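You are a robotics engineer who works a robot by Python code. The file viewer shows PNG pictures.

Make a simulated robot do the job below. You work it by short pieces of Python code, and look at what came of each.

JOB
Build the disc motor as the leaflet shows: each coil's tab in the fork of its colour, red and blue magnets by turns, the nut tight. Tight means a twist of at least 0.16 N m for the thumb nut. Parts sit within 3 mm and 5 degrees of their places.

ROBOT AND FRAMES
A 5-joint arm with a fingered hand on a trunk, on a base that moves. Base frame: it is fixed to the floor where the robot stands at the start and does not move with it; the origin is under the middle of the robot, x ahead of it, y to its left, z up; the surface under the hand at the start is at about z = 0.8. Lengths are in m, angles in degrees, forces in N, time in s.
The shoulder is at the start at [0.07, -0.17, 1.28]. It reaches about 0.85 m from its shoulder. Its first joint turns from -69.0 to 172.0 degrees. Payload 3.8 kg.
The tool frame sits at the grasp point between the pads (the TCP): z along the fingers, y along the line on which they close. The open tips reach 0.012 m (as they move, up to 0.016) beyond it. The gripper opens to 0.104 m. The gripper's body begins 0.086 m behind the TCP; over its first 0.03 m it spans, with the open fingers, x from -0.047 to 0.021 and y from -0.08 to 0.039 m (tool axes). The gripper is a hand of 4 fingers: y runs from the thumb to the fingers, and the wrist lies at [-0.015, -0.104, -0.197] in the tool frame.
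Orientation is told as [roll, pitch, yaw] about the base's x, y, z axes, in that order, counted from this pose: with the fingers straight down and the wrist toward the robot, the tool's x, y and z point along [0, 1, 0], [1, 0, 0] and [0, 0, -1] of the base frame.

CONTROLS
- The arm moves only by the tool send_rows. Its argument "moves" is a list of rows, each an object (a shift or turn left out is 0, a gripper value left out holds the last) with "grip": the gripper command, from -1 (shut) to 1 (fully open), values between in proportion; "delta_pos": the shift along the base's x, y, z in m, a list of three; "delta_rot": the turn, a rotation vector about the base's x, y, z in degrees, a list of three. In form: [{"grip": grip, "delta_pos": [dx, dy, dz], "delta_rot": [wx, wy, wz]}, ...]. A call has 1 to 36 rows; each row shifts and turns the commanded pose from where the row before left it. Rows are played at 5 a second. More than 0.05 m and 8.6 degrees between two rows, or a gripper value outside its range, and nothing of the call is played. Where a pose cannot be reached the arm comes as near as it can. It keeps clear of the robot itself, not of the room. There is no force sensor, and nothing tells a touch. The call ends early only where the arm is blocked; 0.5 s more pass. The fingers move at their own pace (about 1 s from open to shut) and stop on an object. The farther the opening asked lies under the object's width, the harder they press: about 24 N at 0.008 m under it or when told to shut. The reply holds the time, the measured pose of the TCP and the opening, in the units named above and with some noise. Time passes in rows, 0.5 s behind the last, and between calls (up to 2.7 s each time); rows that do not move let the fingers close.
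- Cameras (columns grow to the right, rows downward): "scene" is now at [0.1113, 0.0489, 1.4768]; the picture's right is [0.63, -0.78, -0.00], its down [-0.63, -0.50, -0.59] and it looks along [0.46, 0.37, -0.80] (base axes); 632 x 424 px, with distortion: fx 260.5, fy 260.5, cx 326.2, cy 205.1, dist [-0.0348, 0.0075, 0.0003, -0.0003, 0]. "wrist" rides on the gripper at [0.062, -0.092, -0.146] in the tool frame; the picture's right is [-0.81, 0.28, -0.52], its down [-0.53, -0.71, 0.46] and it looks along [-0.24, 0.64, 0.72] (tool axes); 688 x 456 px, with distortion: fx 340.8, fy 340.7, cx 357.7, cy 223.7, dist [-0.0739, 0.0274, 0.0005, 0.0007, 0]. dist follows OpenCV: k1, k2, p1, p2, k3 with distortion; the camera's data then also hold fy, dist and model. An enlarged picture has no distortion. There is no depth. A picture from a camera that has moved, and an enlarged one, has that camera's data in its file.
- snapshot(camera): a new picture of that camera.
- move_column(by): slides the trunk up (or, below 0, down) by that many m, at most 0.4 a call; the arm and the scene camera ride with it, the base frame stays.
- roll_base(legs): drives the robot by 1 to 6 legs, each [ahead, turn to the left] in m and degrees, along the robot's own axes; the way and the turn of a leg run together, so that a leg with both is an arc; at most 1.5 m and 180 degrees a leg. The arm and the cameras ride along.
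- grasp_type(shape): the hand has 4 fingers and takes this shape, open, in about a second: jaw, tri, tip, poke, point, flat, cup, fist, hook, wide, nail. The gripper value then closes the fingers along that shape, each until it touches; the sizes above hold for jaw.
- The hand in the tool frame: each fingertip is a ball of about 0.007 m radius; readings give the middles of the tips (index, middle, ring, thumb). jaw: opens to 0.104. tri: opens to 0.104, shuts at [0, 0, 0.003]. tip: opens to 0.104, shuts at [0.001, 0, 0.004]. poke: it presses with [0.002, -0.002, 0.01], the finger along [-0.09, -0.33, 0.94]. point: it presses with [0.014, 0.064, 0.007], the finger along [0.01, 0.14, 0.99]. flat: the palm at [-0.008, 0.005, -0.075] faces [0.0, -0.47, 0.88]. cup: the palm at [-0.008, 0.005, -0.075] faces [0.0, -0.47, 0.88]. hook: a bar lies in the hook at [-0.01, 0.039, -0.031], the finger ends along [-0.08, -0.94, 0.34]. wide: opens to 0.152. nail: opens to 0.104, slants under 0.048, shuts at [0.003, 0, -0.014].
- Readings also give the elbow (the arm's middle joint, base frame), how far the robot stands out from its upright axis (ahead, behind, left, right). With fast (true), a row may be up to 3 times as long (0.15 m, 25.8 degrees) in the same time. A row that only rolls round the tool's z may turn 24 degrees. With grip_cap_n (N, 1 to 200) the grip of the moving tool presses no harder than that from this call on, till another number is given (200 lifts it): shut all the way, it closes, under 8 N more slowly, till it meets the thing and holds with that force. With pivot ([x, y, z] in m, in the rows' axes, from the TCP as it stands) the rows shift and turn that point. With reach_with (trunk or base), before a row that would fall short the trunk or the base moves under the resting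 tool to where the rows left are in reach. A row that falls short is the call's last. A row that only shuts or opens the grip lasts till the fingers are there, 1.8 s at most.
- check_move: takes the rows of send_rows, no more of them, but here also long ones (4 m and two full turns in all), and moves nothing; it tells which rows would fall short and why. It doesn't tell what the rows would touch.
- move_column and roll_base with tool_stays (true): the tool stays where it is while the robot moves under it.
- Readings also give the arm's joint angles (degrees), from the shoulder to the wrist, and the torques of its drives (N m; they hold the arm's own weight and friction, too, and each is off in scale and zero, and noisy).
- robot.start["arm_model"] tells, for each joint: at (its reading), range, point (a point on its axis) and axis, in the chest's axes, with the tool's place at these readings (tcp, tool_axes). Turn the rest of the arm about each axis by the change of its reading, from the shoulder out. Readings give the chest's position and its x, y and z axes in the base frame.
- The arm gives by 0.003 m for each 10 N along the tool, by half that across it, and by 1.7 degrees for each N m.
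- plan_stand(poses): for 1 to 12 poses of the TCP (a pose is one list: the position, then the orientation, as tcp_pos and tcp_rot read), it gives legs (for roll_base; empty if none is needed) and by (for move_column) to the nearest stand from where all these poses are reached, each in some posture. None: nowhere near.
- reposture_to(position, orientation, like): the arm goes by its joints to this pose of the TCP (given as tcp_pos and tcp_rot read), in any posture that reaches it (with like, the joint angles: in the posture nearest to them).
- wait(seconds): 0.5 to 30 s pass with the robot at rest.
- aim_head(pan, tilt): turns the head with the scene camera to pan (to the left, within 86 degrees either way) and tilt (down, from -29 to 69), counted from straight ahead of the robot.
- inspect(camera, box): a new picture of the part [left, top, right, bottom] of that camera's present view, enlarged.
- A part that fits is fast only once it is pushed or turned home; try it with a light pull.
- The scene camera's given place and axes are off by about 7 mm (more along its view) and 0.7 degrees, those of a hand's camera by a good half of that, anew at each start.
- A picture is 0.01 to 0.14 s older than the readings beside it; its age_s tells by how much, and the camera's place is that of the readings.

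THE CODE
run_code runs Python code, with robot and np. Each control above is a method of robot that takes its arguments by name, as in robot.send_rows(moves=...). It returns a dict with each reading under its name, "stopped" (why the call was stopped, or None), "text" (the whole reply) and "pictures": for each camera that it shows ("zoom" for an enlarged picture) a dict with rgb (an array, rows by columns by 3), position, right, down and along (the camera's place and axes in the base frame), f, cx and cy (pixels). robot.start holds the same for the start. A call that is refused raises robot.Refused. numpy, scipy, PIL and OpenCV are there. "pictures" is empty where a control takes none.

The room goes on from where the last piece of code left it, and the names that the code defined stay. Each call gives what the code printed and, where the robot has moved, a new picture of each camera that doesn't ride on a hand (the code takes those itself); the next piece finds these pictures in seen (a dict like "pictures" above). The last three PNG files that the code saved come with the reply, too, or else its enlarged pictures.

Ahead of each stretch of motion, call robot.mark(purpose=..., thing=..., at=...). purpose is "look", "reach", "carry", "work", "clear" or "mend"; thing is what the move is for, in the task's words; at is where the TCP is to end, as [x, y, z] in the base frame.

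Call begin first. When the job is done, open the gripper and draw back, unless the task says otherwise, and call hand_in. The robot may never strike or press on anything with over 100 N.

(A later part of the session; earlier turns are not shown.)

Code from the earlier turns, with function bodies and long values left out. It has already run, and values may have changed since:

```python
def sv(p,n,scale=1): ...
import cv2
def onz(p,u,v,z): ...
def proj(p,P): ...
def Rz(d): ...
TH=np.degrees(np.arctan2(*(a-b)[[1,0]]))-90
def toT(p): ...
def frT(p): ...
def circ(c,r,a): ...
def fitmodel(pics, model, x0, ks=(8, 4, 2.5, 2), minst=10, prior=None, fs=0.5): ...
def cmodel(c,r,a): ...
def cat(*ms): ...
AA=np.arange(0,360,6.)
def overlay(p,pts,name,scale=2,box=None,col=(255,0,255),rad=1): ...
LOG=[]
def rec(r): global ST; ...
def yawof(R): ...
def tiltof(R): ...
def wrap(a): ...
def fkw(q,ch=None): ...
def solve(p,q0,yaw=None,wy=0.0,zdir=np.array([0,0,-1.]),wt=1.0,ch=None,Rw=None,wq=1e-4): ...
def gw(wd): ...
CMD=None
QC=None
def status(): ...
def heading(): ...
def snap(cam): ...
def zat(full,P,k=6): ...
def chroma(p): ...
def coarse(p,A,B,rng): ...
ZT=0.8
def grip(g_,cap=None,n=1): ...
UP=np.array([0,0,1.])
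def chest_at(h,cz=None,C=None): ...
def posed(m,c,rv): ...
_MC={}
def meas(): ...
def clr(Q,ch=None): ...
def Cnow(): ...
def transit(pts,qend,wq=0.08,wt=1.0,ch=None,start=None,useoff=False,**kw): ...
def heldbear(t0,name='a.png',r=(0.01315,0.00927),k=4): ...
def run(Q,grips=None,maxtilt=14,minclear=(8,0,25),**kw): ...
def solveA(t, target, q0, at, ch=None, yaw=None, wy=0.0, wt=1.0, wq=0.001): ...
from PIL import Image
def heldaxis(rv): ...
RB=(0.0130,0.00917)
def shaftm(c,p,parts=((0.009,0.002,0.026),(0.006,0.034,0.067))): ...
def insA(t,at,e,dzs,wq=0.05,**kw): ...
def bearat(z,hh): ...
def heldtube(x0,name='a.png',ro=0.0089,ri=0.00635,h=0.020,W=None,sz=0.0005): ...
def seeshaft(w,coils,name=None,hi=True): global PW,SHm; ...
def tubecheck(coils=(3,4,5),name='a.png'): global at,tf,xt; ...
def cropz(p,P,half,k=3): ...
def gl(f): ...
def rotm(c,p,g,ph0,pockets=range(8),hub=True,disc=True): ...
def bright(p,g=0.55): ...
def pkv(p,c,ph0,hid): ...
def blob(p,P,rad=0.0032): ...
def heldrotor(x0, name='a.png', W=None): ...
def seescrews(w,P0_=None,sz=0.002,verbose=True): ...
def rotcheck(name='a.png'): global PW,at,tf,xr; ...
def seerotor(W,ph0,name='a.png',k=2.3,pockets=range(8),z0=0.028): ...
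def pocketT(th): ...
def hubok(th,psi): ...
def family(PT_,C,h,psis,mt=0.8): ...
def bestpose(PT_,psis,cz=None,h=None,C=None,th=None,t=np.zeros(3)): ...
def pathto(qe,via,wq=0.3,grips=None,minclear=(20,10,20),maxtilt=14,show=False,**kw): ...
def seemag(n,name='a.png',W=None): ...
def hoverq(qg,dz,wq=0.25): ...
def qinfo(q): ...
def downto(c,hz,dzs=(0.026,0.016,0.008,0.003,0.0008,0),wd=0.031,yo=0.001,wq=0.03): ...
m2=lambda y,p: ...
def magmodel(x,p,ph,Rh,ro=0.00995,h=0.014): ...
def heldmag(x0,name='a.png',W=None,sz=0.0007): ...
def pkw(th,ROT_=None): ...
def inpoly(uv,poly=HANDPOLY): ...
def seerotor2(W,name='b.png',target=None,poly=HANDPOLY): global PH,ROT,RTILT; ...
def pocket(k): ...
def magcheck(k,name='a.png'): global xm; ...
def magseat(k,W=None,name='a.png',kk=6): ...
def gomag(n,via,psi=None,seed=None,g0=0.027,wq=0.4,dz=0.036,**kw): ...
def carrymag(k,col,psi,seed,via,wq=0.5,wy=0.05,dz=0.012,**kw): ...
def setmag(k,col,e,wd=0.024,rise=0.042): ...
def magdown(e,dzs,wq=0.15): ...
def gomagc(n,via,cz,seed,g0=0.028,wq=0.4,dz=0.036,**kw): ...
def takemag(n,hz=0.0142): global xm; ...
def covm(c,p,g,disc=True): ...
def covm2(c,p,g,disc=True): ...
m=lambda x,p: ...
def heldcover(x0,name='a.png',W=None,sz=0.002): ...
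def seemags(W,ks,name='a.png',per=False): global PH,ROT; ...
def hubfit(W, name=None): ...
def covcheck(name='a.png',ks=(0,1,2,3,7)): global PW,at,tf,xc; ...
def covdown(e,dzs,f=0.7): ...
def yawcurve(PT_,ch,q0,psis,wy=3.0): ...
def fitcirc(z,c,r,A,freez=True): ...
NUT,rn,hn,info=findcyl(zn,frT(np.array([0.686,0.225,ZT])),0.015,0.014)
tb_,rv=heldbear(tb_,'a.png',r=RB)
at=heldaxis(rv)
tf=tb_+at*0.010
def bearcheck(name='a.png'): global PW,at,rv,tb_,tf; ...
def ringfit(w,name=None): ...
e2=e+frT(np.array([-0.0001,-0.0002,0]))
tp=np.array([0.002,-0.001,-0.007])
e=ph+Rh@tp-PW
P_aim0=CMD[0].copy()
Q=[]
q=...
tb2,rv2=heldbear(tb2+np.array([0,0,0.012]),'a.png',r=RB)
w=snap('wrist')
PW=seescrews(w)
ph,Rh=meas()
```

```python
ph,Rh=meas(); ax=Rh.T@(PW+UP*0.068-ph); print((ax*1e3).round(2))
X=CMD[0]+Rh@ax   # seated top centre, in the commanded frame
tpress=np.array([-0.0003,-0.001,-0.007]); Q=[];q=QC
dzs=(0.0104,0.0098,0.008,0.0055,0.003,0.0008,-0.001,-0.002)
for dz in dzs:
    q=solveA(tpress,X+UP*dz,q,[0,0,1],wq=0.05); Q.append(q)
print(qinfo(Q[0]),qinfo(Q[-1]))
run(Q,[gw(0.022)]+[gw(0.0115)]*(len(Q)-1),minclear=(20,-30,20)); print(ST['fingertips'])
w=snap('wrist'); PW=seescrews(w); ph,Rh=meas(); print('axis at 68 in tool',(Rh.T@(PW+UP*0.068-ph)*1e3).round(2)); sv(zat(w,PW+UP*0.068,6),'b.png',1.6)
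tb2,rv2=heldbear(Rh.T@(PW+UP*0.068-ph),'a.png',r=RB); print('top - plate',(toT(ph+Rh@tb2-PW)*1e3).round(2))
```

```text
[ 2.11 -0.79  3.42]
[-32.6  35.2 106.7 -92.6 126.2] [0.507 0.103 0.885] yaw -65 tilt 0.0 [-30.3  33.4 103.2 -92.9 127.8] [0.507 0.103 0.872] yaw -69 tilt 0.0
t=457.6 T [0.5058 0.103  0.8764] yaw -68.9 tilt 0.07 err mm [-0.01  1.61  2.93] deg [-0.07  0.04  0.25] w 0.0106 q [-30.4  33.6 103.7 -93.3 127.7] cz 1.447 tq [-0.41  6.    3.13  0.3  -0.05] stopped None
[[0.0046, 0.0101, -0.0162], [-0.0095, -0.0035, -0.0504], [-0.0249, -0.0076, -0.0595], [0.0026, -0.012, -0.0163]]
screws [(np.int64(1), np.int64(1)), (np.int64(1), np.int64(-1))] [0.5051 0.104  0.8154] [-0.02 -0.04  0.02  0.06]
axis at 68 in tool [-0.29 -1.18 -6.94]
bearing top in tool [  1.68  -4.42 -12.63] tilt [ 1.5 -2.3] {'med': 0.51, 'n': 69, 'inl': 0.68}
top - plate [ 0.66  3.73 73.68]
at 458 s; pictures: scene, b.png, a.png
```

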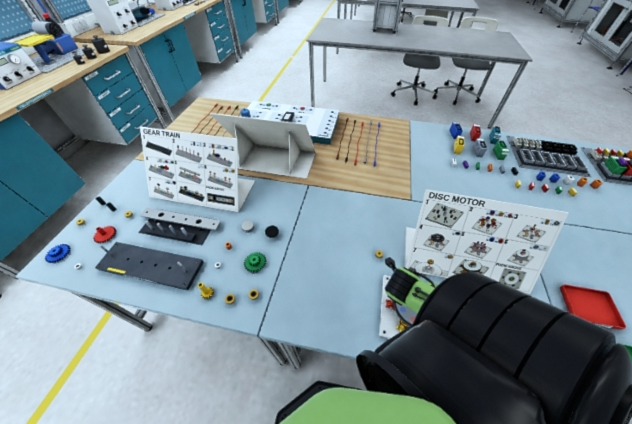

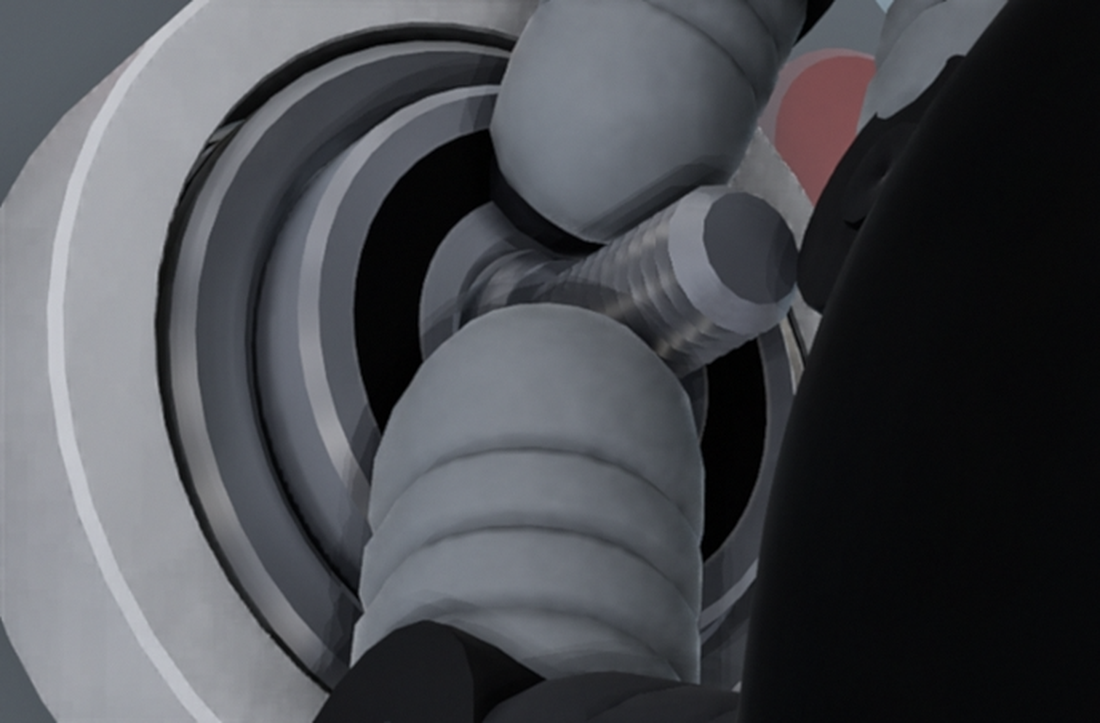

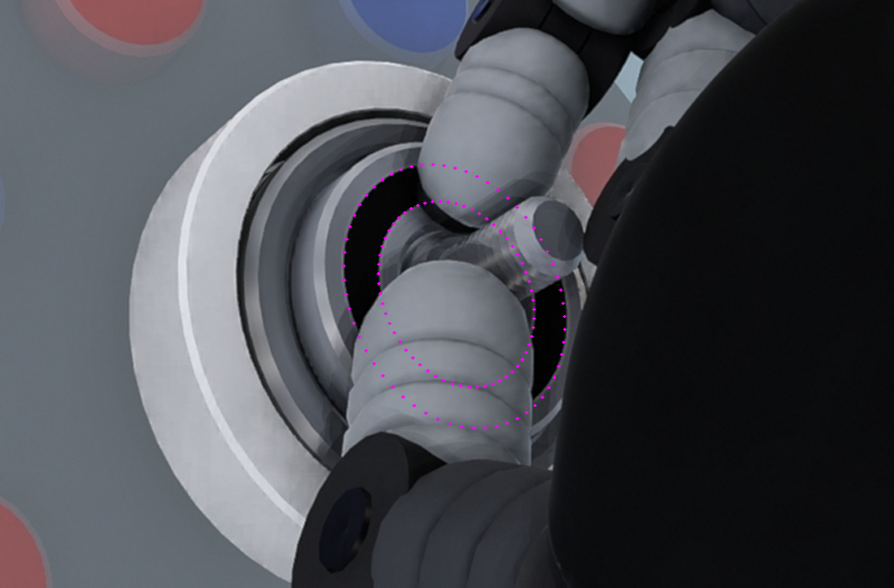

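```python
z=zat(w,PW+UP*0.068,6); print(np.array(proj(z,circ(PW+UP*0.070,0.013,np.arange(0,360,15.)+TH))).round(0).tolist())
def visible(z,c,r,polys):
    A=np.arange(0,360,2.); uv=proj(z,circ(c,r,A)); m=np.ones(len(A),bool)
    for pl in polys: m&=np.array([cv2.pointPolygonTest(np.array(pl,np.float32)/1.6,(float(u),float(v)),False)<0 for u,v in uv])
    return A[m]
polys=[[(470,0),(470,240),(560,290),(345,420),(330,723),(720,723),(720,380),(830,340),(830,0)]]
A1=visible(z,PW+UP*0.070,RB[0],polys);A2=visible(z,PW+UP*0.070,RB[1],polys)
for z0 in (0.068,0.070,0.072):
    m=lambda x,p: cat(cmodel([PW[0],PW[1],x[0]],RB[0],A1),cmodel([PW[0],PW[1],x[0]],RB[1],A2))
    x,info=fitmodel(z,m,[PW[2]+z0],ks=(10,5,3)); print((x[0]-PW[2])*1e3,info)
overlay(z,m(x,z)[0],'a.png',1.6)
```

```text
[[260.0, 104.0], [241.0, 130.0], [230.0, 163.0], [227.0, 201.0], [234.0, 241.0], [250.0, 280.0], [273.0, 315.0], [303.0, 343.0], [337.0, 362.0], [372.0, 370.0], [405.0, 368.0], [434.0, 356.0], [457.0, 334.0], [473.0, 306.0], [481.0, 272.0], [481.0, 236.0], [473.0, 199.0], [457.0, 164.0], [436.0, 133.0], [409.0, 107.0], [379.0, 89.0], [347.0, 79.0], [315.0, 78.0], [286.0, 86.0]]
69.09492040255694 {'med': 1.0, 'n': 98, 'inl': 0.5}
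69.09493061700277 {'med': 1.0, 'n': 98, 'inl': 0.5}
71.43372106598301 {'med': 2.26, 'n': 45, 'inl': 0.22}
at 458 s; pictures: a.png
```

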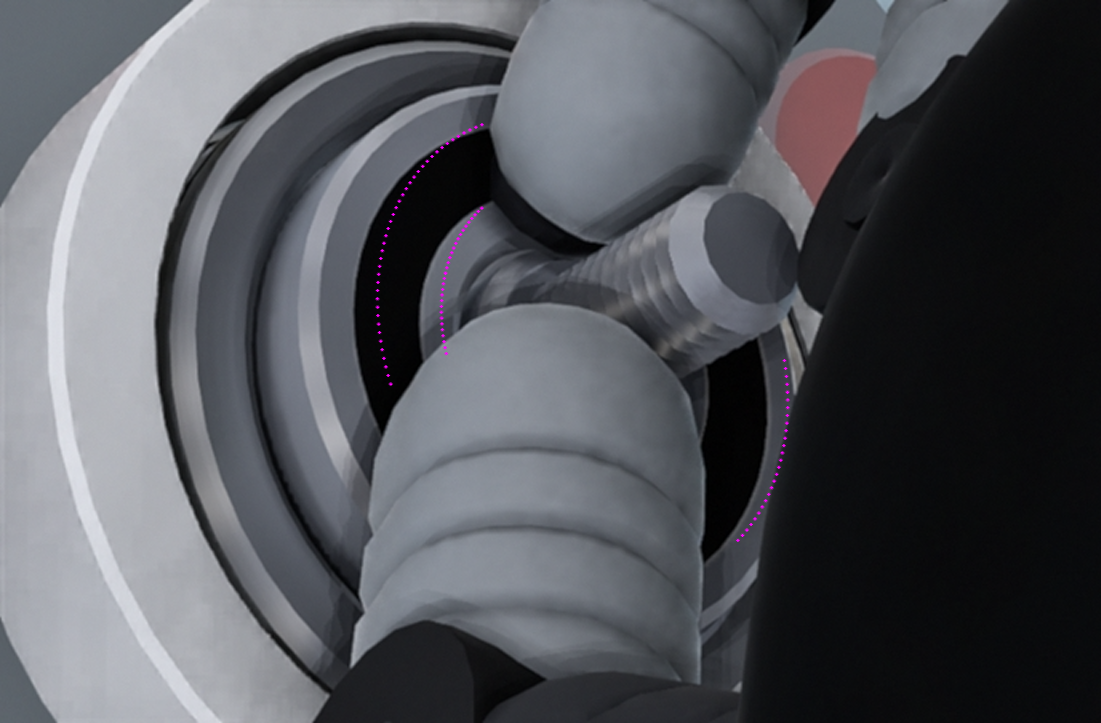

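```python
robot.mark(purpose='clear',thing='second bearing',at=(meas()[0]+UP*0.03).tolist())
P_aim0=CMD[0].copy(); Q=[];q=QC
for dz in (0.004,0.010,0.019,0.028,0.033):
    q=solveA(np.zeros(3),P_aim0+UP*dz,q,[0,0,1],wq=0.05); Q.append(q)
run(Q,[gw(0.0125),gw(0.025),gw(0.036),gw(0.04),gw(0.04)],minclear=(20,-30,20))
w=snap('wrist'); PW=seescrews(w); ph,Rh=meas(); tb2,rv2=heldbear(Rh.T@(PW+UP*0.069-ph),'a.png',r=RB); print('top - plate',(toT(ph+Rh@tb2-PW)*1e3).round(2)); sv(zat(w,PW+UP*0.070,6),'b.png',1.6); sv(w,'w.png',1.5)
```

```text
t=459.0 T [0.5066 0.1036 0.906 ] yaw -57.0 tilt 0.20 err mm [0.23 1.4  1.1 ] deg [0.19 0.1  0.06] w 0.04 q [-37.   39.  112.4 -90.8 123.3] cz 1.4456 tq [-1.66  8.4   4.26 -0.27  0.07] stopped None
screws [(np.int64(1), np.int64(1)), (np.int64(1), np.int64(-1))] [0.5059 0.1036 0.8147] [ 0.02  0.06 -0.04 -0.09]
bearing top in tool [-0.75 -0.84 21.09] tilt [-0.2  0.1] {'med': 0.06, 'n': 96, 'inl': 0.94}
top - plate [-0.38  0.35 70.24]
at 459 s; pictures: scene, a.png, b.png, w.png
```

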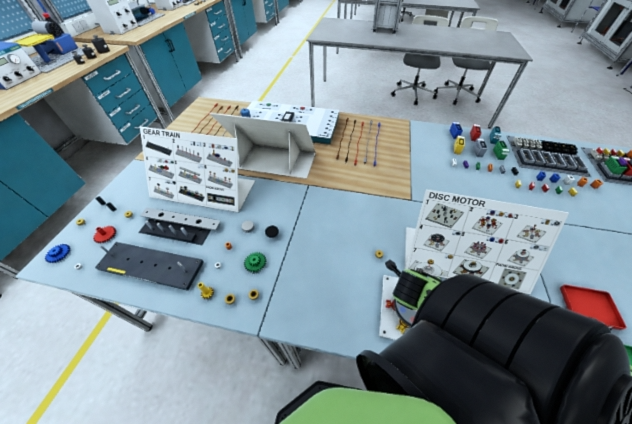

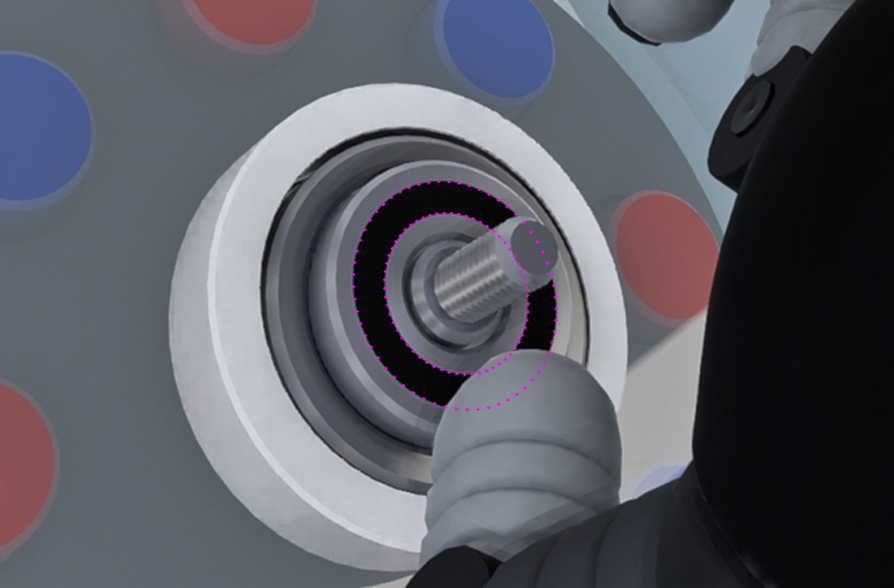

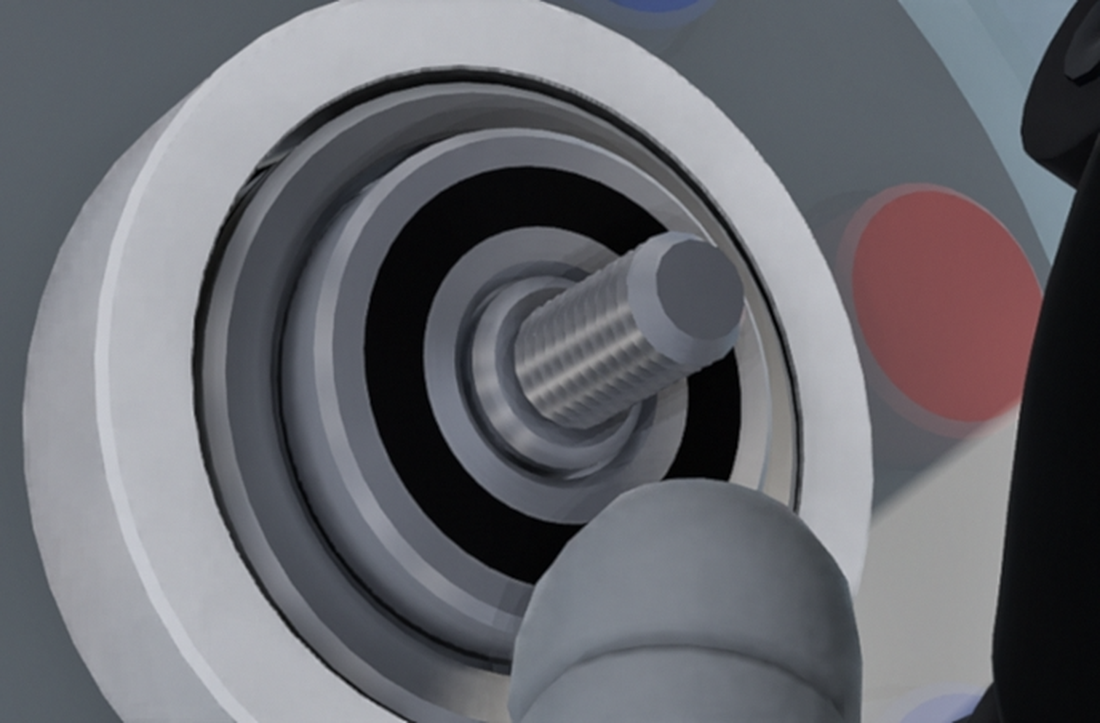

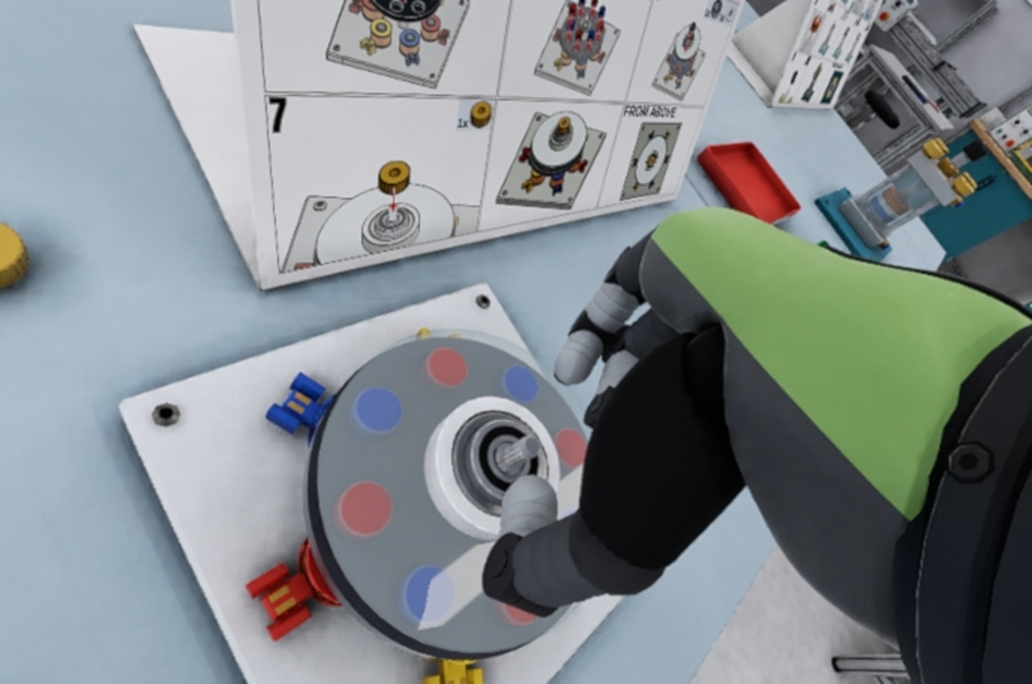

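```python
qg=solveA(np.array([0,-0.001,0.0135]),NUT,[-3,30,62,-38,56],[0,0,1]); qh=hoverq(qg,0.040,wq=0.1); print(qinfo(qg),qinfo(qh))
robot.mark(purpose='reach',thing='thumb nut',at=fkw(qg)[0].tolist())
Q=pathto(qh,[[0.535,0.128,0.921],[0.615,0.19,0.905]],wq=0.3,minclear=(20,8,20))
r=rec(robot.grasp_type(shape='tri')); print(r['gripper_width'],r['fingertips']); status()
w=snap('wrist'); sv(w,'w.png',1.5); zn=zat(w,NUT+UP*0.007,6); sv(zn,'b.png',1.6)
```

```text
[ -4.7  30.7  66.2 -38.8  57.8] [0.686 0.224 0.814] yaw -2 tilt 0.0 [ -7.9  33.7  77.6 -50.   64.5] [0.686 0.224 0.854] yaw -7 tilt 0.4
rows 10 clear [29. 16. 69.] max tilt 1.2
t=461.7 T [0.6844 0.2257 0.8542] yaw -7.0 tilt 0.29 err mm [-1.42  1.6   0.72] deg [0.17 0.04 0.28] w 0.0401 q [ -8.3  33.6  77.9 -49.7  64.6] cz 1.4456 tq [ 4.2  11.01  4.54  0.41  0.08] stopped None
0.0995 [[0.0073, 0.0582, 0.0033], [-0.0089, 0.053, 0.0046], [-0.0253, -0.0076, -0.0549], [0.0009, -0.0587, 0.002]]
t=462.6 T [0.6846 0.2252 0.8548] yaw -7.1 tilt 0.36 err mm [-1.2   1.15  1.3 ] deg [ 0.19 -0.02  0.22] w 0.0995 q [ -8.4  33.7  78.  -49.8  64.7] cz 1.4456 tq [ 4.69 10.9   4.54  0.36  0.09] stopped None
at 463 s; pictures: scene, w.png, b.png
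```

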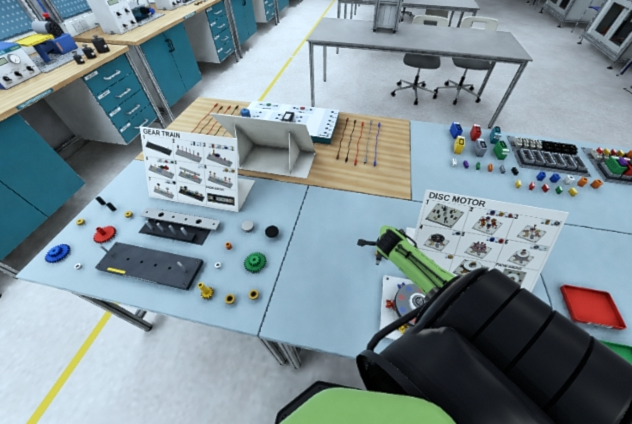

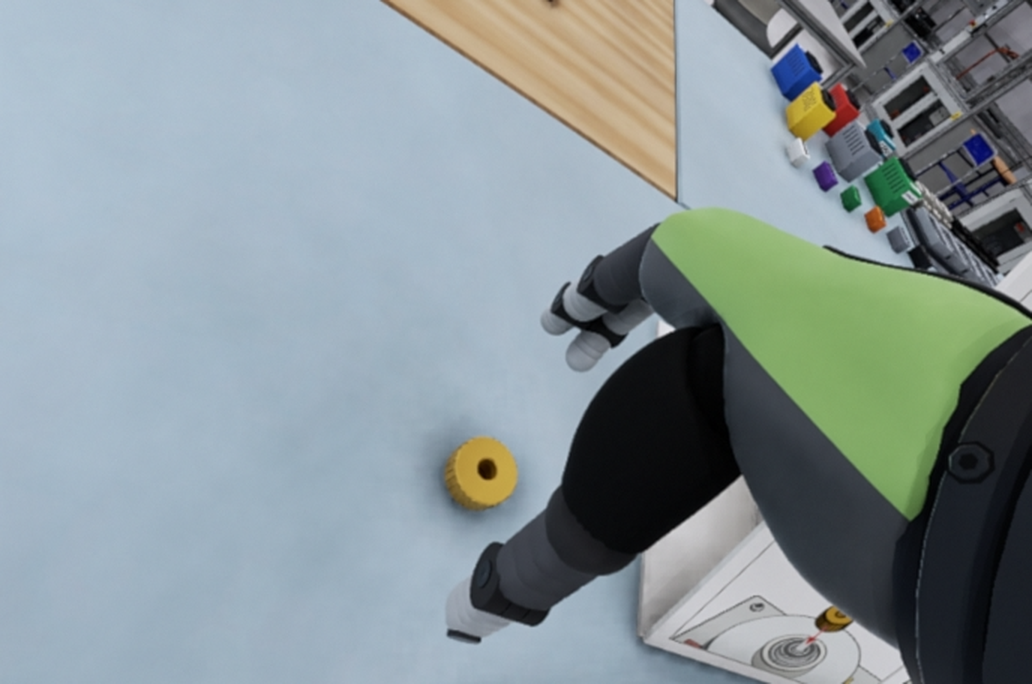

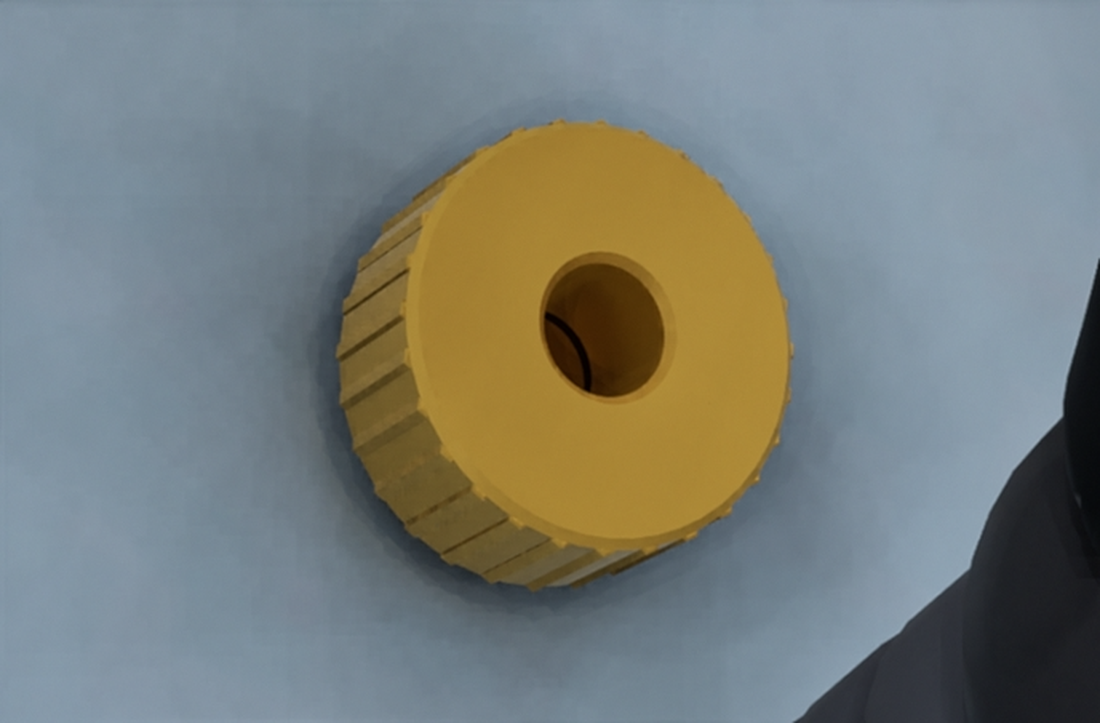

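```python
k1=[i for i,l in enumerate(LOG) if abs(l['clock']-439.3)<0.15][-1]; p1,R1_=_MC[k1]; cam1=p1+R1_@(meas()[1].T@(w['position']-meas()[0]))
d1=NUT+UP*hn-cam1; d1/=np.linalg.norm(d1)
top0=onz(zn,607/1.6,328/1.6,ZT+0.0138)
m=lambda x,p: cmodel([x[0],x[1],top0[2]-0.0005],x[2],AA)
x,info=fitmodel(zn,m,[*top0[:2],0.0042],ks=(5,3,2)); print('hole',toT([x[0],x[1],0]).round(4),x[2],info); P1=m(x,zn)[0]
d2=np.r_[x[:2],top0[2]-0.0005]-zn['position']; d2/=np.linalg.norm(d2)
s_=np.linalg.lstsq(np.c_[d1,-d2],zn['position']-cam1+UP*0.0005,rcond=None)[0]; print('triang',toT(cam1+d1*s_[0]).round(4),toT(zn['position']+d2*s_[1]+UP*0.0005).round(4))
c=np.r_[x[:2],top0[2]]; dd=zn['position']-c; a0=np.degrees(np.arctan2(dd[1],dd[0]))
m2=lambda y,p: cat(cmodel(c-UP*0.0006,y[0],a0+180+np.arange(-80,80,2.)),cmodel(c-UP*y[1],y[0],a0+np.arange(-80,80,2.)))
y,info=fitmodel(chroma(zn),m2,[0.014,0.011],ks=(8,4,3)); print('outer r, knurl depth',y*1e3,info)
m3=lambda y,p: cmodel(c-UP*y[0],x[2],a0+180+np.arange(-35,35,3.))
for y0 in (0.010,0.012):
    y3,info=fitmodel(bright(zn,0.5),m3,[y0],ks=(8,4,3),minst=3); print('ring in bore',y3*1e3,info)
overlay(bright(zn,0.6),np.vstack([P1,m2(y,zn)[0],m3(y3,zn)[0]]),'a.png',1.6,rad=0.8)
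overlay(bright(zn,0.4),P1[:1],'c.png',6,box='auto') if False else None
im=bright(zn,0.45)['rgb'][140:270,320:440]; Image.fromarray(cv2.resize(im,None,fx=6,fy=6,interpolation=cv2.INTER_CUBIC)).save('c.png')
```

```text
hole [0.6851 0.2241 0.    ] 0.004444628343596746 {'med': 0.07, 'n': 60, 'inl': 1.0}
triang [0.685  0.2241 0.8135] [0.6852 0.224  0.8136]
outer r, knurl depth [14.22700733 11.41476785] {'med': 0.41, 'n': 160, 'inl': 0.72}
ring in bore [11.48553245] {'med': 0.07, 'n': 24, 'inl': 1.0}
ring in bore [11.48553513] {'med': 0.07, 'n': 24, 'inl': 1.0}
at 463 s; pictures: a.png, c.png
```

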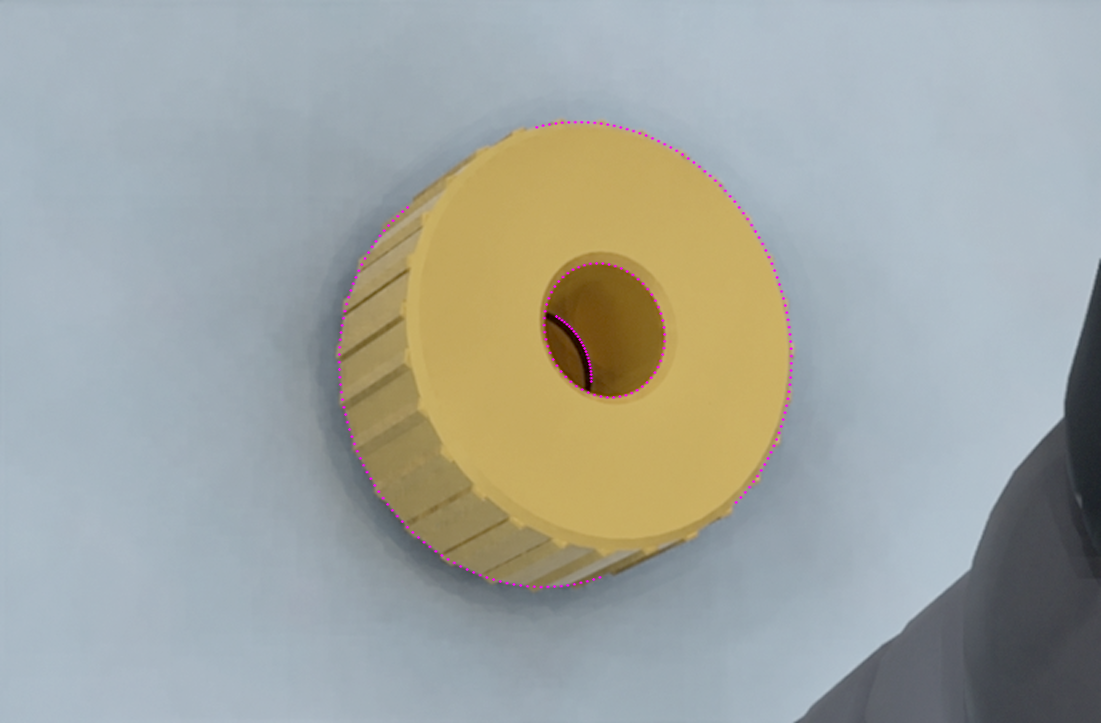

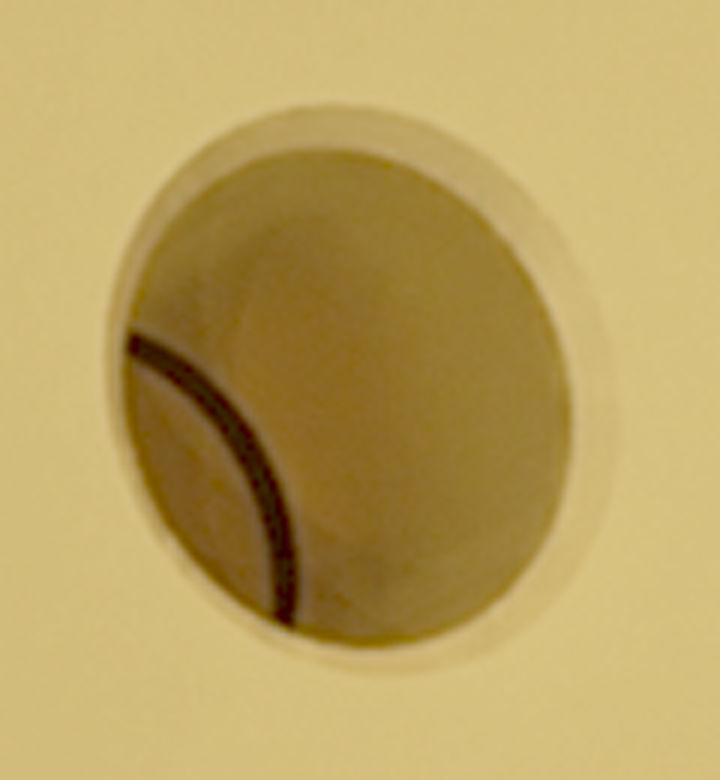

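```python
NH=0.016
ctop=onz(zn,*proj(zn,np.r_[x[:2],top0[2]-0.0005]),ZT+NH-0.0005); NUT=np.r_[ctop[:2],ZT]; print(toT(NUT).round(4))
downto(NUT,0.0142,dzs=(0.034,0.024,0.015,0.008,0.003,0.0008,0),wd=0.040,yo=0.001)
print(ST['fingertips'])
w=snap('wrist'); zn=zat(w,NUT+UP*0.012,4); sv(zn,'b.png',1.5)
def nutmodel(x,p,Rh,ph,half=75,st=3.,skip=None):
    # x: top centre in the tool frame, 2 tilts
    c=ph+Rh@x[:3]; d=p['position']-c; a0=np.degrees(np.arctan2(d[1],d[0]))
    ms=cat(cmodel([0,0,-0.0005],0.0044,AA),cmodel([0,0,0],0.0134,a0+np.arange(-half,half,st)))
    return posed(ms,c,x[3:5]*30)
```

```text
[0.6841 0.225  0.8001]
[ -4.6  30.7  66.  -38.7  57.8] [0.686 0.224 0.813] yaw -2 tilt 0.0
t=464.3 T [0.6866 0.2237 0.8132] yaw -2.2 tilt 0.18 err mm [ 0.27 -0.04  0.3 ] deg [-0.11  0.13  0.13] w 0.0395 q [ -4.5  30.6  65.8 -38.6  57.4] cz 1.4456 tq [ 5.33 10.    4.12  0.49  0.04] stopped None
[[0.0086, 0.0278, 0.0036], [-0.009, 0.0265, 0.0045], [-0.0253, -0.0076, -0.0549], [-0.0002, -0.0276, 0.0032]]
at 464 s; pictures: scene, b.png
```

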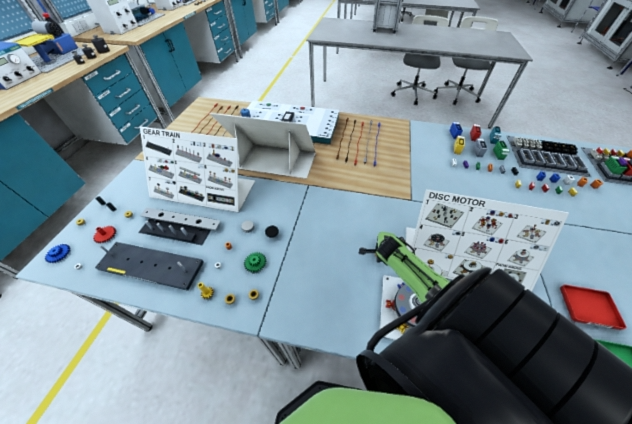

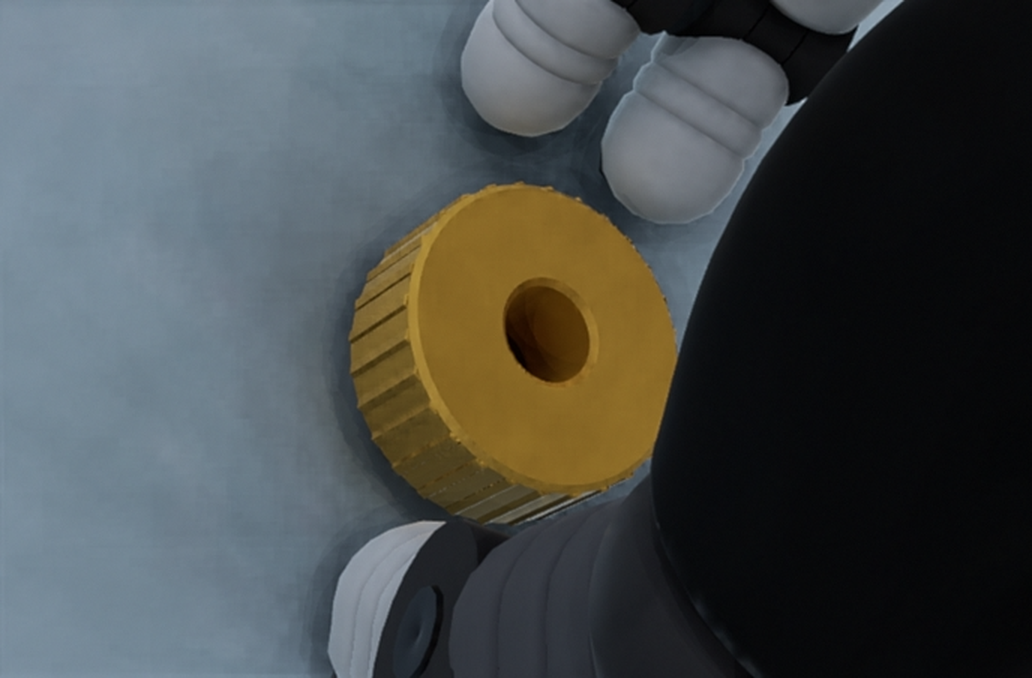

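```python
RN=dict(h=0.0044,o=0.01405,f=0.0134,k=0.0113)
def nutm(x,p,ph,Rh,parts='hfok'):
    c=ph+Rh@x[:3]; d=p['position']-c; a0=np.degrees(np.arctan2(d[1],d[0])); ms=[]
    if 'h' in parts: ms.append(cmodel([0,0,-0.0005],RN['h'],np.arange(0,360,4.)))
    if 'f' in parts: ms.append(cmodel([0,0,0],RN['f'],a0+np.arange(-75,45,2.)))
    if 'o' in parts: ms.append(cmodel([0,0,-0.0006],RN['o'],a0+180+np.arange(-15,75,2.)))
    if 'k' in parts: ms.append(cmodel([0,0,-RN['k']],RN['o'],a0+np.arange(-70,20,2.)))
    return posed(cat(*ms),c,x[3:5]*30)
def heldnut(x0,name='a.png',k=6,parts='hfok',W=None,level=False,rng=0.004):
    W=W or snap('wrist'); ph,Rh=meas(); x0=np.array(x0,float); z=zat(W,ph+Rh@x0[:3]-UP*0.004,k); ppm=z['f']/0.19
    d,_=coarse(z,*nutm(x0,z,ph,Rh,'h'),rng*ppm); top=ph+Rh@x0[:3]; x0[:3]=Rh.T@(onz(z,*(proj(z,top)+d),top[2])-ph)
    m=lambda x,p: nutm(x,p,ph,Rh,parts)
    x,info=fitmodel(z,m,x0,ks=(8,4,2.5),minst=6,prior=(lambda x:x[3:5]*30*57.3*20) if level else None)
    print('nut top in tool',(x[:3]*1e3).round(2),'tilt',toT(np.r_[np.degrees(x[3:]*30),0]).round(1)[:2],info)
    if name: overlay(z,m(x,z)[0],name,1.5,rad=0.8)
    return x,z
ph,Rh=meas(); xn,z=heldnut(np.r_[Rh.T@(NUT+UP*NH-ph),0,0]); print(toT(ph+Rh@xn[:3]).round(4))
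xn,z=heldnut(xn,None,level=True); print(toT(ph+Rh@xn[:3]).round(4))
```

```text
nut top in tool [ 0.07 -2.06 -1.85] tilt [0.2 0.1] {'med': 0.16, 'n': 235, 'inl': 0.9}
[0.6845 0.2239 0.8151]
nut top in tool [ 0.06 -2.09 -1.87] tilt [0.1 0.1] {'med': 0.18, 'n': 239, 'inl': 0.87}
[0.6845 0.2239 0.8151]
at 464 s; pictures: a.png
```

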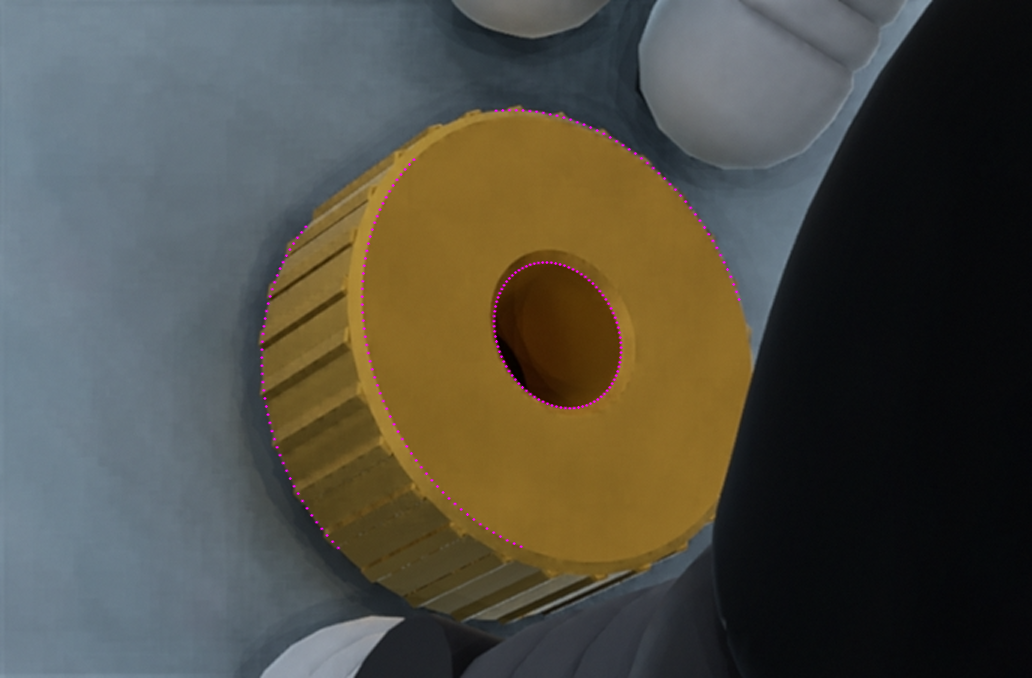

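```python
grip(-1,cap=6); xn,z=heldnut(xn,'a.png')
```

```text
t=465.6 T [0.6866 0.2236 0.8134] yaw -2.3 tilt 0.18 err mm [ 0.34 -0.16  0.52] deg [-0.12  0.12  0.09] w 0.0194 q [ -4.5  30.7  65.8 -38.7  57.4] cz 1.4455 tq [4.91 9.79 4.18 0.51 0.08] stopped None
tips [[0.0087, 0.0159, 0.0041], [-0.0092, 0.0163, 0.0035], [0.0003, -0.0197, 0.0028]]
nut top in tool [-0.45 -0.5  -2.28] tilt [-0.   0.3] {'med': 0.16, 'n': 229, 'inl': 0.85}
at 466 s; pictures: scene, a.png
```

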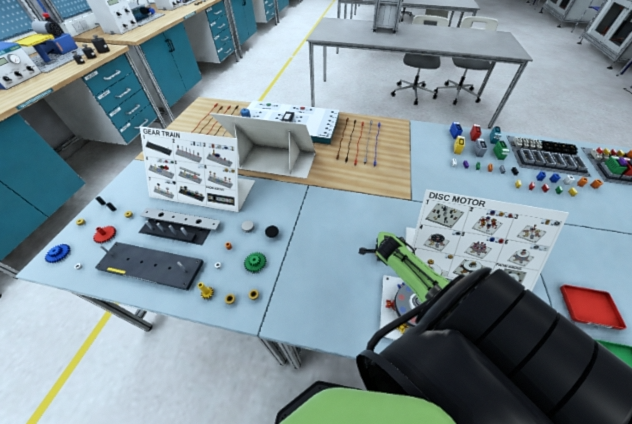

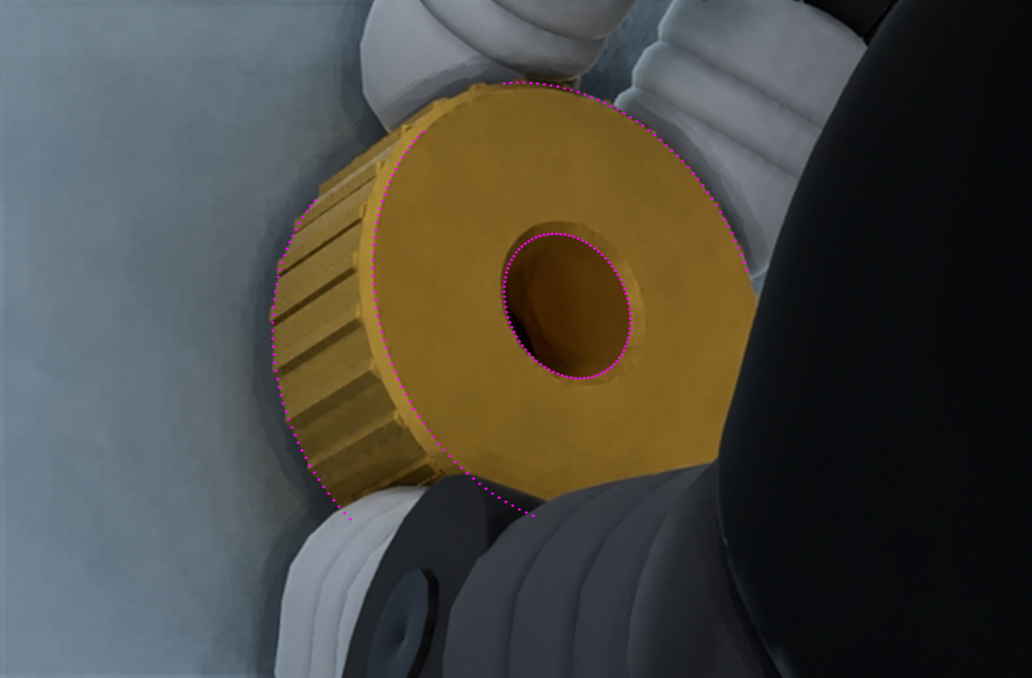

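```python
import time
def tiltcurve(rel,psis,q0=(-20,30,90,-100,130)):
    # rel: target in the chest frame (heading 0 in T)
    ch=(np.zeros(3),Rz(TH)); out=[];q=np.array(q0,float)
    for psi in psis:
        q=solve(frT(rel),q,yaw=psi+TH,wy=3.0,ch=ch); p,R=fkw(q,ch); out.append(np.r_[wrap(yawof(R)-TH),q,tiltof(R),np.linalg.norm(p-frT(rel))*1e3])
    return np.array(out)
def span(o,lim):
    ok=(o[:,6]<lim)&(o[:,7]<0.3); best=(0,0,0); i=0
    while i<len(ok):
        if ok[i]:
            j=i
            while j+1<len(ok) and ok[j+1] and np.abs(o[j+1,1:6]-o[j,1:6]).max()<22: j+=1
            if o[j,0]-o[i,0]>best[0]: best=(o[j,0]-o[i,0],o[i,0],o[j,0])
            i=j
        i+=1
    return np.round(best)
rel0=Rz(-46.6)@np.r_[0.5048-0.0,0.102-0.205,0]; print(rel0)
psis=np.arange(-170,41,10.); t0_=time.time(); res_=[]
for dx in (-0.06,-0.03,0,0.03):
    for dy in (-0.06,-0.03,0,0.03,0.06):
        row=[]
        for dz in (0.47,0.49,0.51,0.53):
            o=tiltcurve(rel0+[dx,dy,-dz],psis); row.append('%3d/%3d'%(span(o,1.8)[0],span(o,3)[0])); res_.append((span(o,2.5)[0],dx,dy,dz,span(o,2.5)))
        print(dx,dy,row)
    if time.time()-t0_>100: break
print(sorted(res_,key=lambda r:-r[0])[:6])
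```

```text
[ 0.27200458 -0.43754491  0.        ]
-0.06 -0.06 ['  0/  0', '  0/ 10', ' 10/ 10', ' 10/ 20']
-0.06 -0.03 ['  0/  0', '  0/ 10', ' 10/ 20', ' 20/ 40']
-0.06 0 ['  0/ 20', ' 10/ 30', ' 20/ 30', ' 20/ 30']
-0.06 0.03 [' 30/ 40', ' 20/ 40', ' 20/ 30', ' 10/ 20']
-0.06 0.06 ['  0/ 10', '  0/  0', '  0/ 10', '  0/ 10']
-0.03 -0.06 ['  0/  0', '  0/ 10', ' 10/ 10', ' 20/ 40']
-0.03 -0.03 ['  0/  0', '  0/ 20', ' 20/ 40', ' 30/ 60']
-0.03 0 ['  0/ 30', ' 20/ 50', ' 40/ 60', ' 20/ 60']
-0.03 0.03 [' 50/ 60', ' 30/ 50', ' 10/ 30', ' 10/ 20']
-0.03 0.06 ['  0/  0', '  0/  0', ' 10/ 10', ' 10/ 10']
0 -0.06 ['  0/  0', '  0/ 10', ' 20/ 20', ' 40/ 70']
0 -0.03 ['  0/  0', ' 10/ 20', ' 30/ 80', ' 90/100']
0 0 [' 10/ 60', ' 60/ 80', ' 90/130', ' 50/120']
0 0.03 [' 70/ 80', ' 40/ 90', ' 40/ 70', ' 20/ 30']
0 0.06 [' 20/ 40', ' 50/ 70', ' 20/ 40', '  0/ 20']
0.03 -0.06 ['  0/  0', ' 10/ 50', '  0/ 20', '  0/ 40']
0.03 -0.03 ['  0/ 10', ' 40/ 50', ' 20/110', ' 60/ 90']
0.03 0 [' 20/ 40', ' 50/130', ' 80/110', ' 30/100']
0.03 0.03 [' 50/100', ' 40/110', ' 20/ 40', ' 10/ 20']
0.03 0.06 [' 70/ 80', ' 10/ 30', ' 10/ 20', '  0/ 20']
[(np.float64(130.0), 0, 0, 0.51, array([ 130., -120.,   10.])), (np.float64(130.0), 0.03, 0, 0.49, array([ 130., -120.,   10.])), (np.float64(120.0), 0, 0, 0.53, array([ 120., -130.,  -10.])), (np.float64(100.0), 0, -0.03, 0.53, array([ 100., -110.,  -10.])), (np.float64(100.0), 0.03, 0.03, 0.47, array([ 100., -110.,  -10.])), (np.float64(90.0), 0.03, 0, 0.51, array([  90., -120.,  -30.]))]
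at 466 s; pictures: none, as the robot has not moved
```

```python
psis=np.arange(-140,31,7.5); res_=[]
for dx in (0,0.008,0.016):
    for dy in (-0.008,0,0.008):
        row=[]
        for dz in (0.50,0.507,0.514,0.521):
            o=tiltcurve(rel0+[dx,dy,-dz],psis); row.append('%3d/%3d/%3d'%(span(o,1.2)[0],span(o,2)[0],span(o,3)[0]))
        print(dx,dy,row)
np.set_printoptions(suppress=True,linewidth=160)
o=tiltcurve(rel0+[0.005,0,-0.512],psis); o[:,0]+=46.6; print(o.round(1))
```

```text
0 -0.008 [' 45/ 67/ 90', ' 67/ 82/135', ' 82/120/127', '105/120/127']
0 0 [' 67/ 75/ 90', ' 75/ 90/142', ' 82/120/135', ' 60/120/127']
0 0.008 [' 75/ 90/ 97', ' 82/ 97/142', ' 60/127/135', ' 37/ 67/127']
0.008 -0.008 [' 67/ 90/105', ' 82/120/127', '105/120/127', '105/112/120']
0.008 0 [' 82/ 97/135', '112/127/135', '112/127/127', ' 52/120/120']
0.008 0.008 [' 90/105/135', '120/127/135', ' 60/120/127', ' 37/ 60/120']
0.016 -0.008 [' 52/120/127', '105/120/127', ' 97/105/120', ' 90/105/112']
0.016 0 ['112/127/135', '112/127/127', ' 97/112/120', ' 37/105/120']
0.016 0.008 ['120/127/135', ' 67/120/127', ' 45/112/120', ' 30/ 52/120']
[[ -92.6  -11.2   31.2  101.7 -114.   142.2   10.2    0. ]
 [ -85.5  -10.7   31.7  101.2 -114.   133.1    5.2    0. ]
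 [ -78.4  -11.    32.2  101.5 -113.   125.     2.3    0. ]
 [ -70.9  -13.9   33.4  104.1 -109.   120.3    1.1    0. ]
 [ -63.4  -16.7   34.7  106.5 -104.7  115.8    0.3    0. ]
 [ -55.9  -19.6   36.2  108.5 -100.1  111.6    0.3    0. ]
 [ -48.4  -22.5   37.7  110.2  -95.2  107.6    0.6    0. ]
 [ -40.9  -25.4   39.5  111.6  -90.   103.8    0.7    0. ]
 [ -33.4  -28.4   41.4  112.7  -84.5  100.3    0.7    0. ]
 [ -25.9  -31.3   43.6  113.5  -78.7   97.1    0.6    0. ]
 [ -18.4  -34.3   46.   113.9  -72.5   94.2    0.4    0. ]
 [ -10.9  -37.2   48.7  113.9  -66.1   91.6    0.3    0. ]
 [  -3.4  -40.1   51.6  113.6  -59.5   89.3    0.2    0. ]
 [   4.1  -42.9   54.6  112.9  -52.7   87.     0.2    0. ]
 [  11.6  -45.4   57.8  111.9  -45.8   84.7    0.4    0. ]
 [  19.1  -47.6   60.8  110.5  -38.9   82.2    0.6    0. ]
 [  26.6  -49.5   63.6  108.9  -32.    79.3    0.7    0. ]
 [  34.1  -51.1   66.   107.   -25.    75.9    0.7    0. ]
 [  41.6  -52.2   67.8  104.8  -18.    71.8    0.3    0. ]
 [  49.1  -52.8   68.9  102.4  -10.9   66.9    0.8    0. ]
 [  56.5  -53.    69.2  100.    -4.2   60.7    2.6    0. ]
 [  63.9  -52.9   68.8   98.1    1.3   53.6    5.3    0. ]
 [  71.1  -52.7   68.3   96.7    5.6   45.8    8.7    0. ]]
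at 466 s; pictures: none, as the robot has not moved
```

```python
hd=np.array([np.cos(np.radians(heading())),np.sin(np.radians(heading()))]); DB=0.100; C2_=Cnow()-DB*hd; print(C2_,heading())
ch2=chest_at(heading(),None,C2_); at=heldaxis(xn[3:5]*30); tf=xn[:3]+at*NH
qe=solveA(tf,PW+UP*0.102,[-52,68,104,-14,69],at,ch=ch2,yaw=48+TH,wy=1.0); p,R=fkw(qe,ch2); print(qe.round(1),toT(p).round(4),yawof(R)-TH,tiltof(R),clr([qe],ch2)); print(qinfo(qe),clr([qe]))
p0=toT(CMD[0]); via=[[p0[0],p0[1],0.86],[0.645,0.215,0.905]]
Q=transit([frT(np.array(v)) for v in via],qe,wq=0.5,step=0.028,acc=0.008)
for q in Q: print(qinfo(q),clr([q]))
```

```text
[-0.00373805  0.19930979] 46.60496030569786
[-51.1  66.1 102.4 -12.1  65. ] [0.5055 0.104  0.9304] 47.63539820249635 2.0898864751479005 [144.  26. 145.]
[-51.1  66.1 102.4 -12.1  65. ] [0.574 0.177 0.93 ] yaw 48 tilt 2.1 [103.  61. 145.]
[ -5.7  31.3  67.9 -38.9  57.9] [0.686 0.224 0.819] yaw -2 tilt 0.6 [ 44. 123.  34.]
[ -8.1  32.7  72.1 -39.   58.3] [0.686 0.224 0.832] yaw 0 tilt 2.2 [ 45. 125.  47.]
[-12.4  35.2  78.5 -38.5  59. ] [0.683 0.223 0.853] yaw 4 tilt 4.5 [ 49. 127.  66.]
[-18.9  39.   86.1 -36.1  60.2] [0.671 0.22  0.877] yaw 10 tilt 6.9 [ 56. 125.  88.]
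[-26.   43.6  92.3 -31.8  61.5] [0.652 0.215 0.895] yaw 17 tilt 8.4 [ 60. 114. 105.]
[-33.3  49.   96.6 -26.3  63.1] [0.631 0.207 0.909] yaw 25 tilt 8.5 [ 68. 100. 119.]
[-40.4  55.   99.5 -20.7  64.5] [0.608 0.195 0.918] yaw 33 tilt 6.9 [ 79.  85. 129.]
[-45.9  60.3 101.3 -16.5  65.4] [0.59  0.185 0.925] yaw 40 tilt 4.7 [ 90.  73. 137.]
[-49.5  64.2 102.2 -14.   65.8] [0.579 0.179 0.929] yaw 44 tilt 2.8 [ 98.  66. 143.]
[-51.1  66.1 102.4 -12.1  65. ] [0.574 0.177 0.93 ] yaw 48 tilt 2.1 [103.  61. 145.]
at 466 s; pictures: none, as the robot has not moved
```

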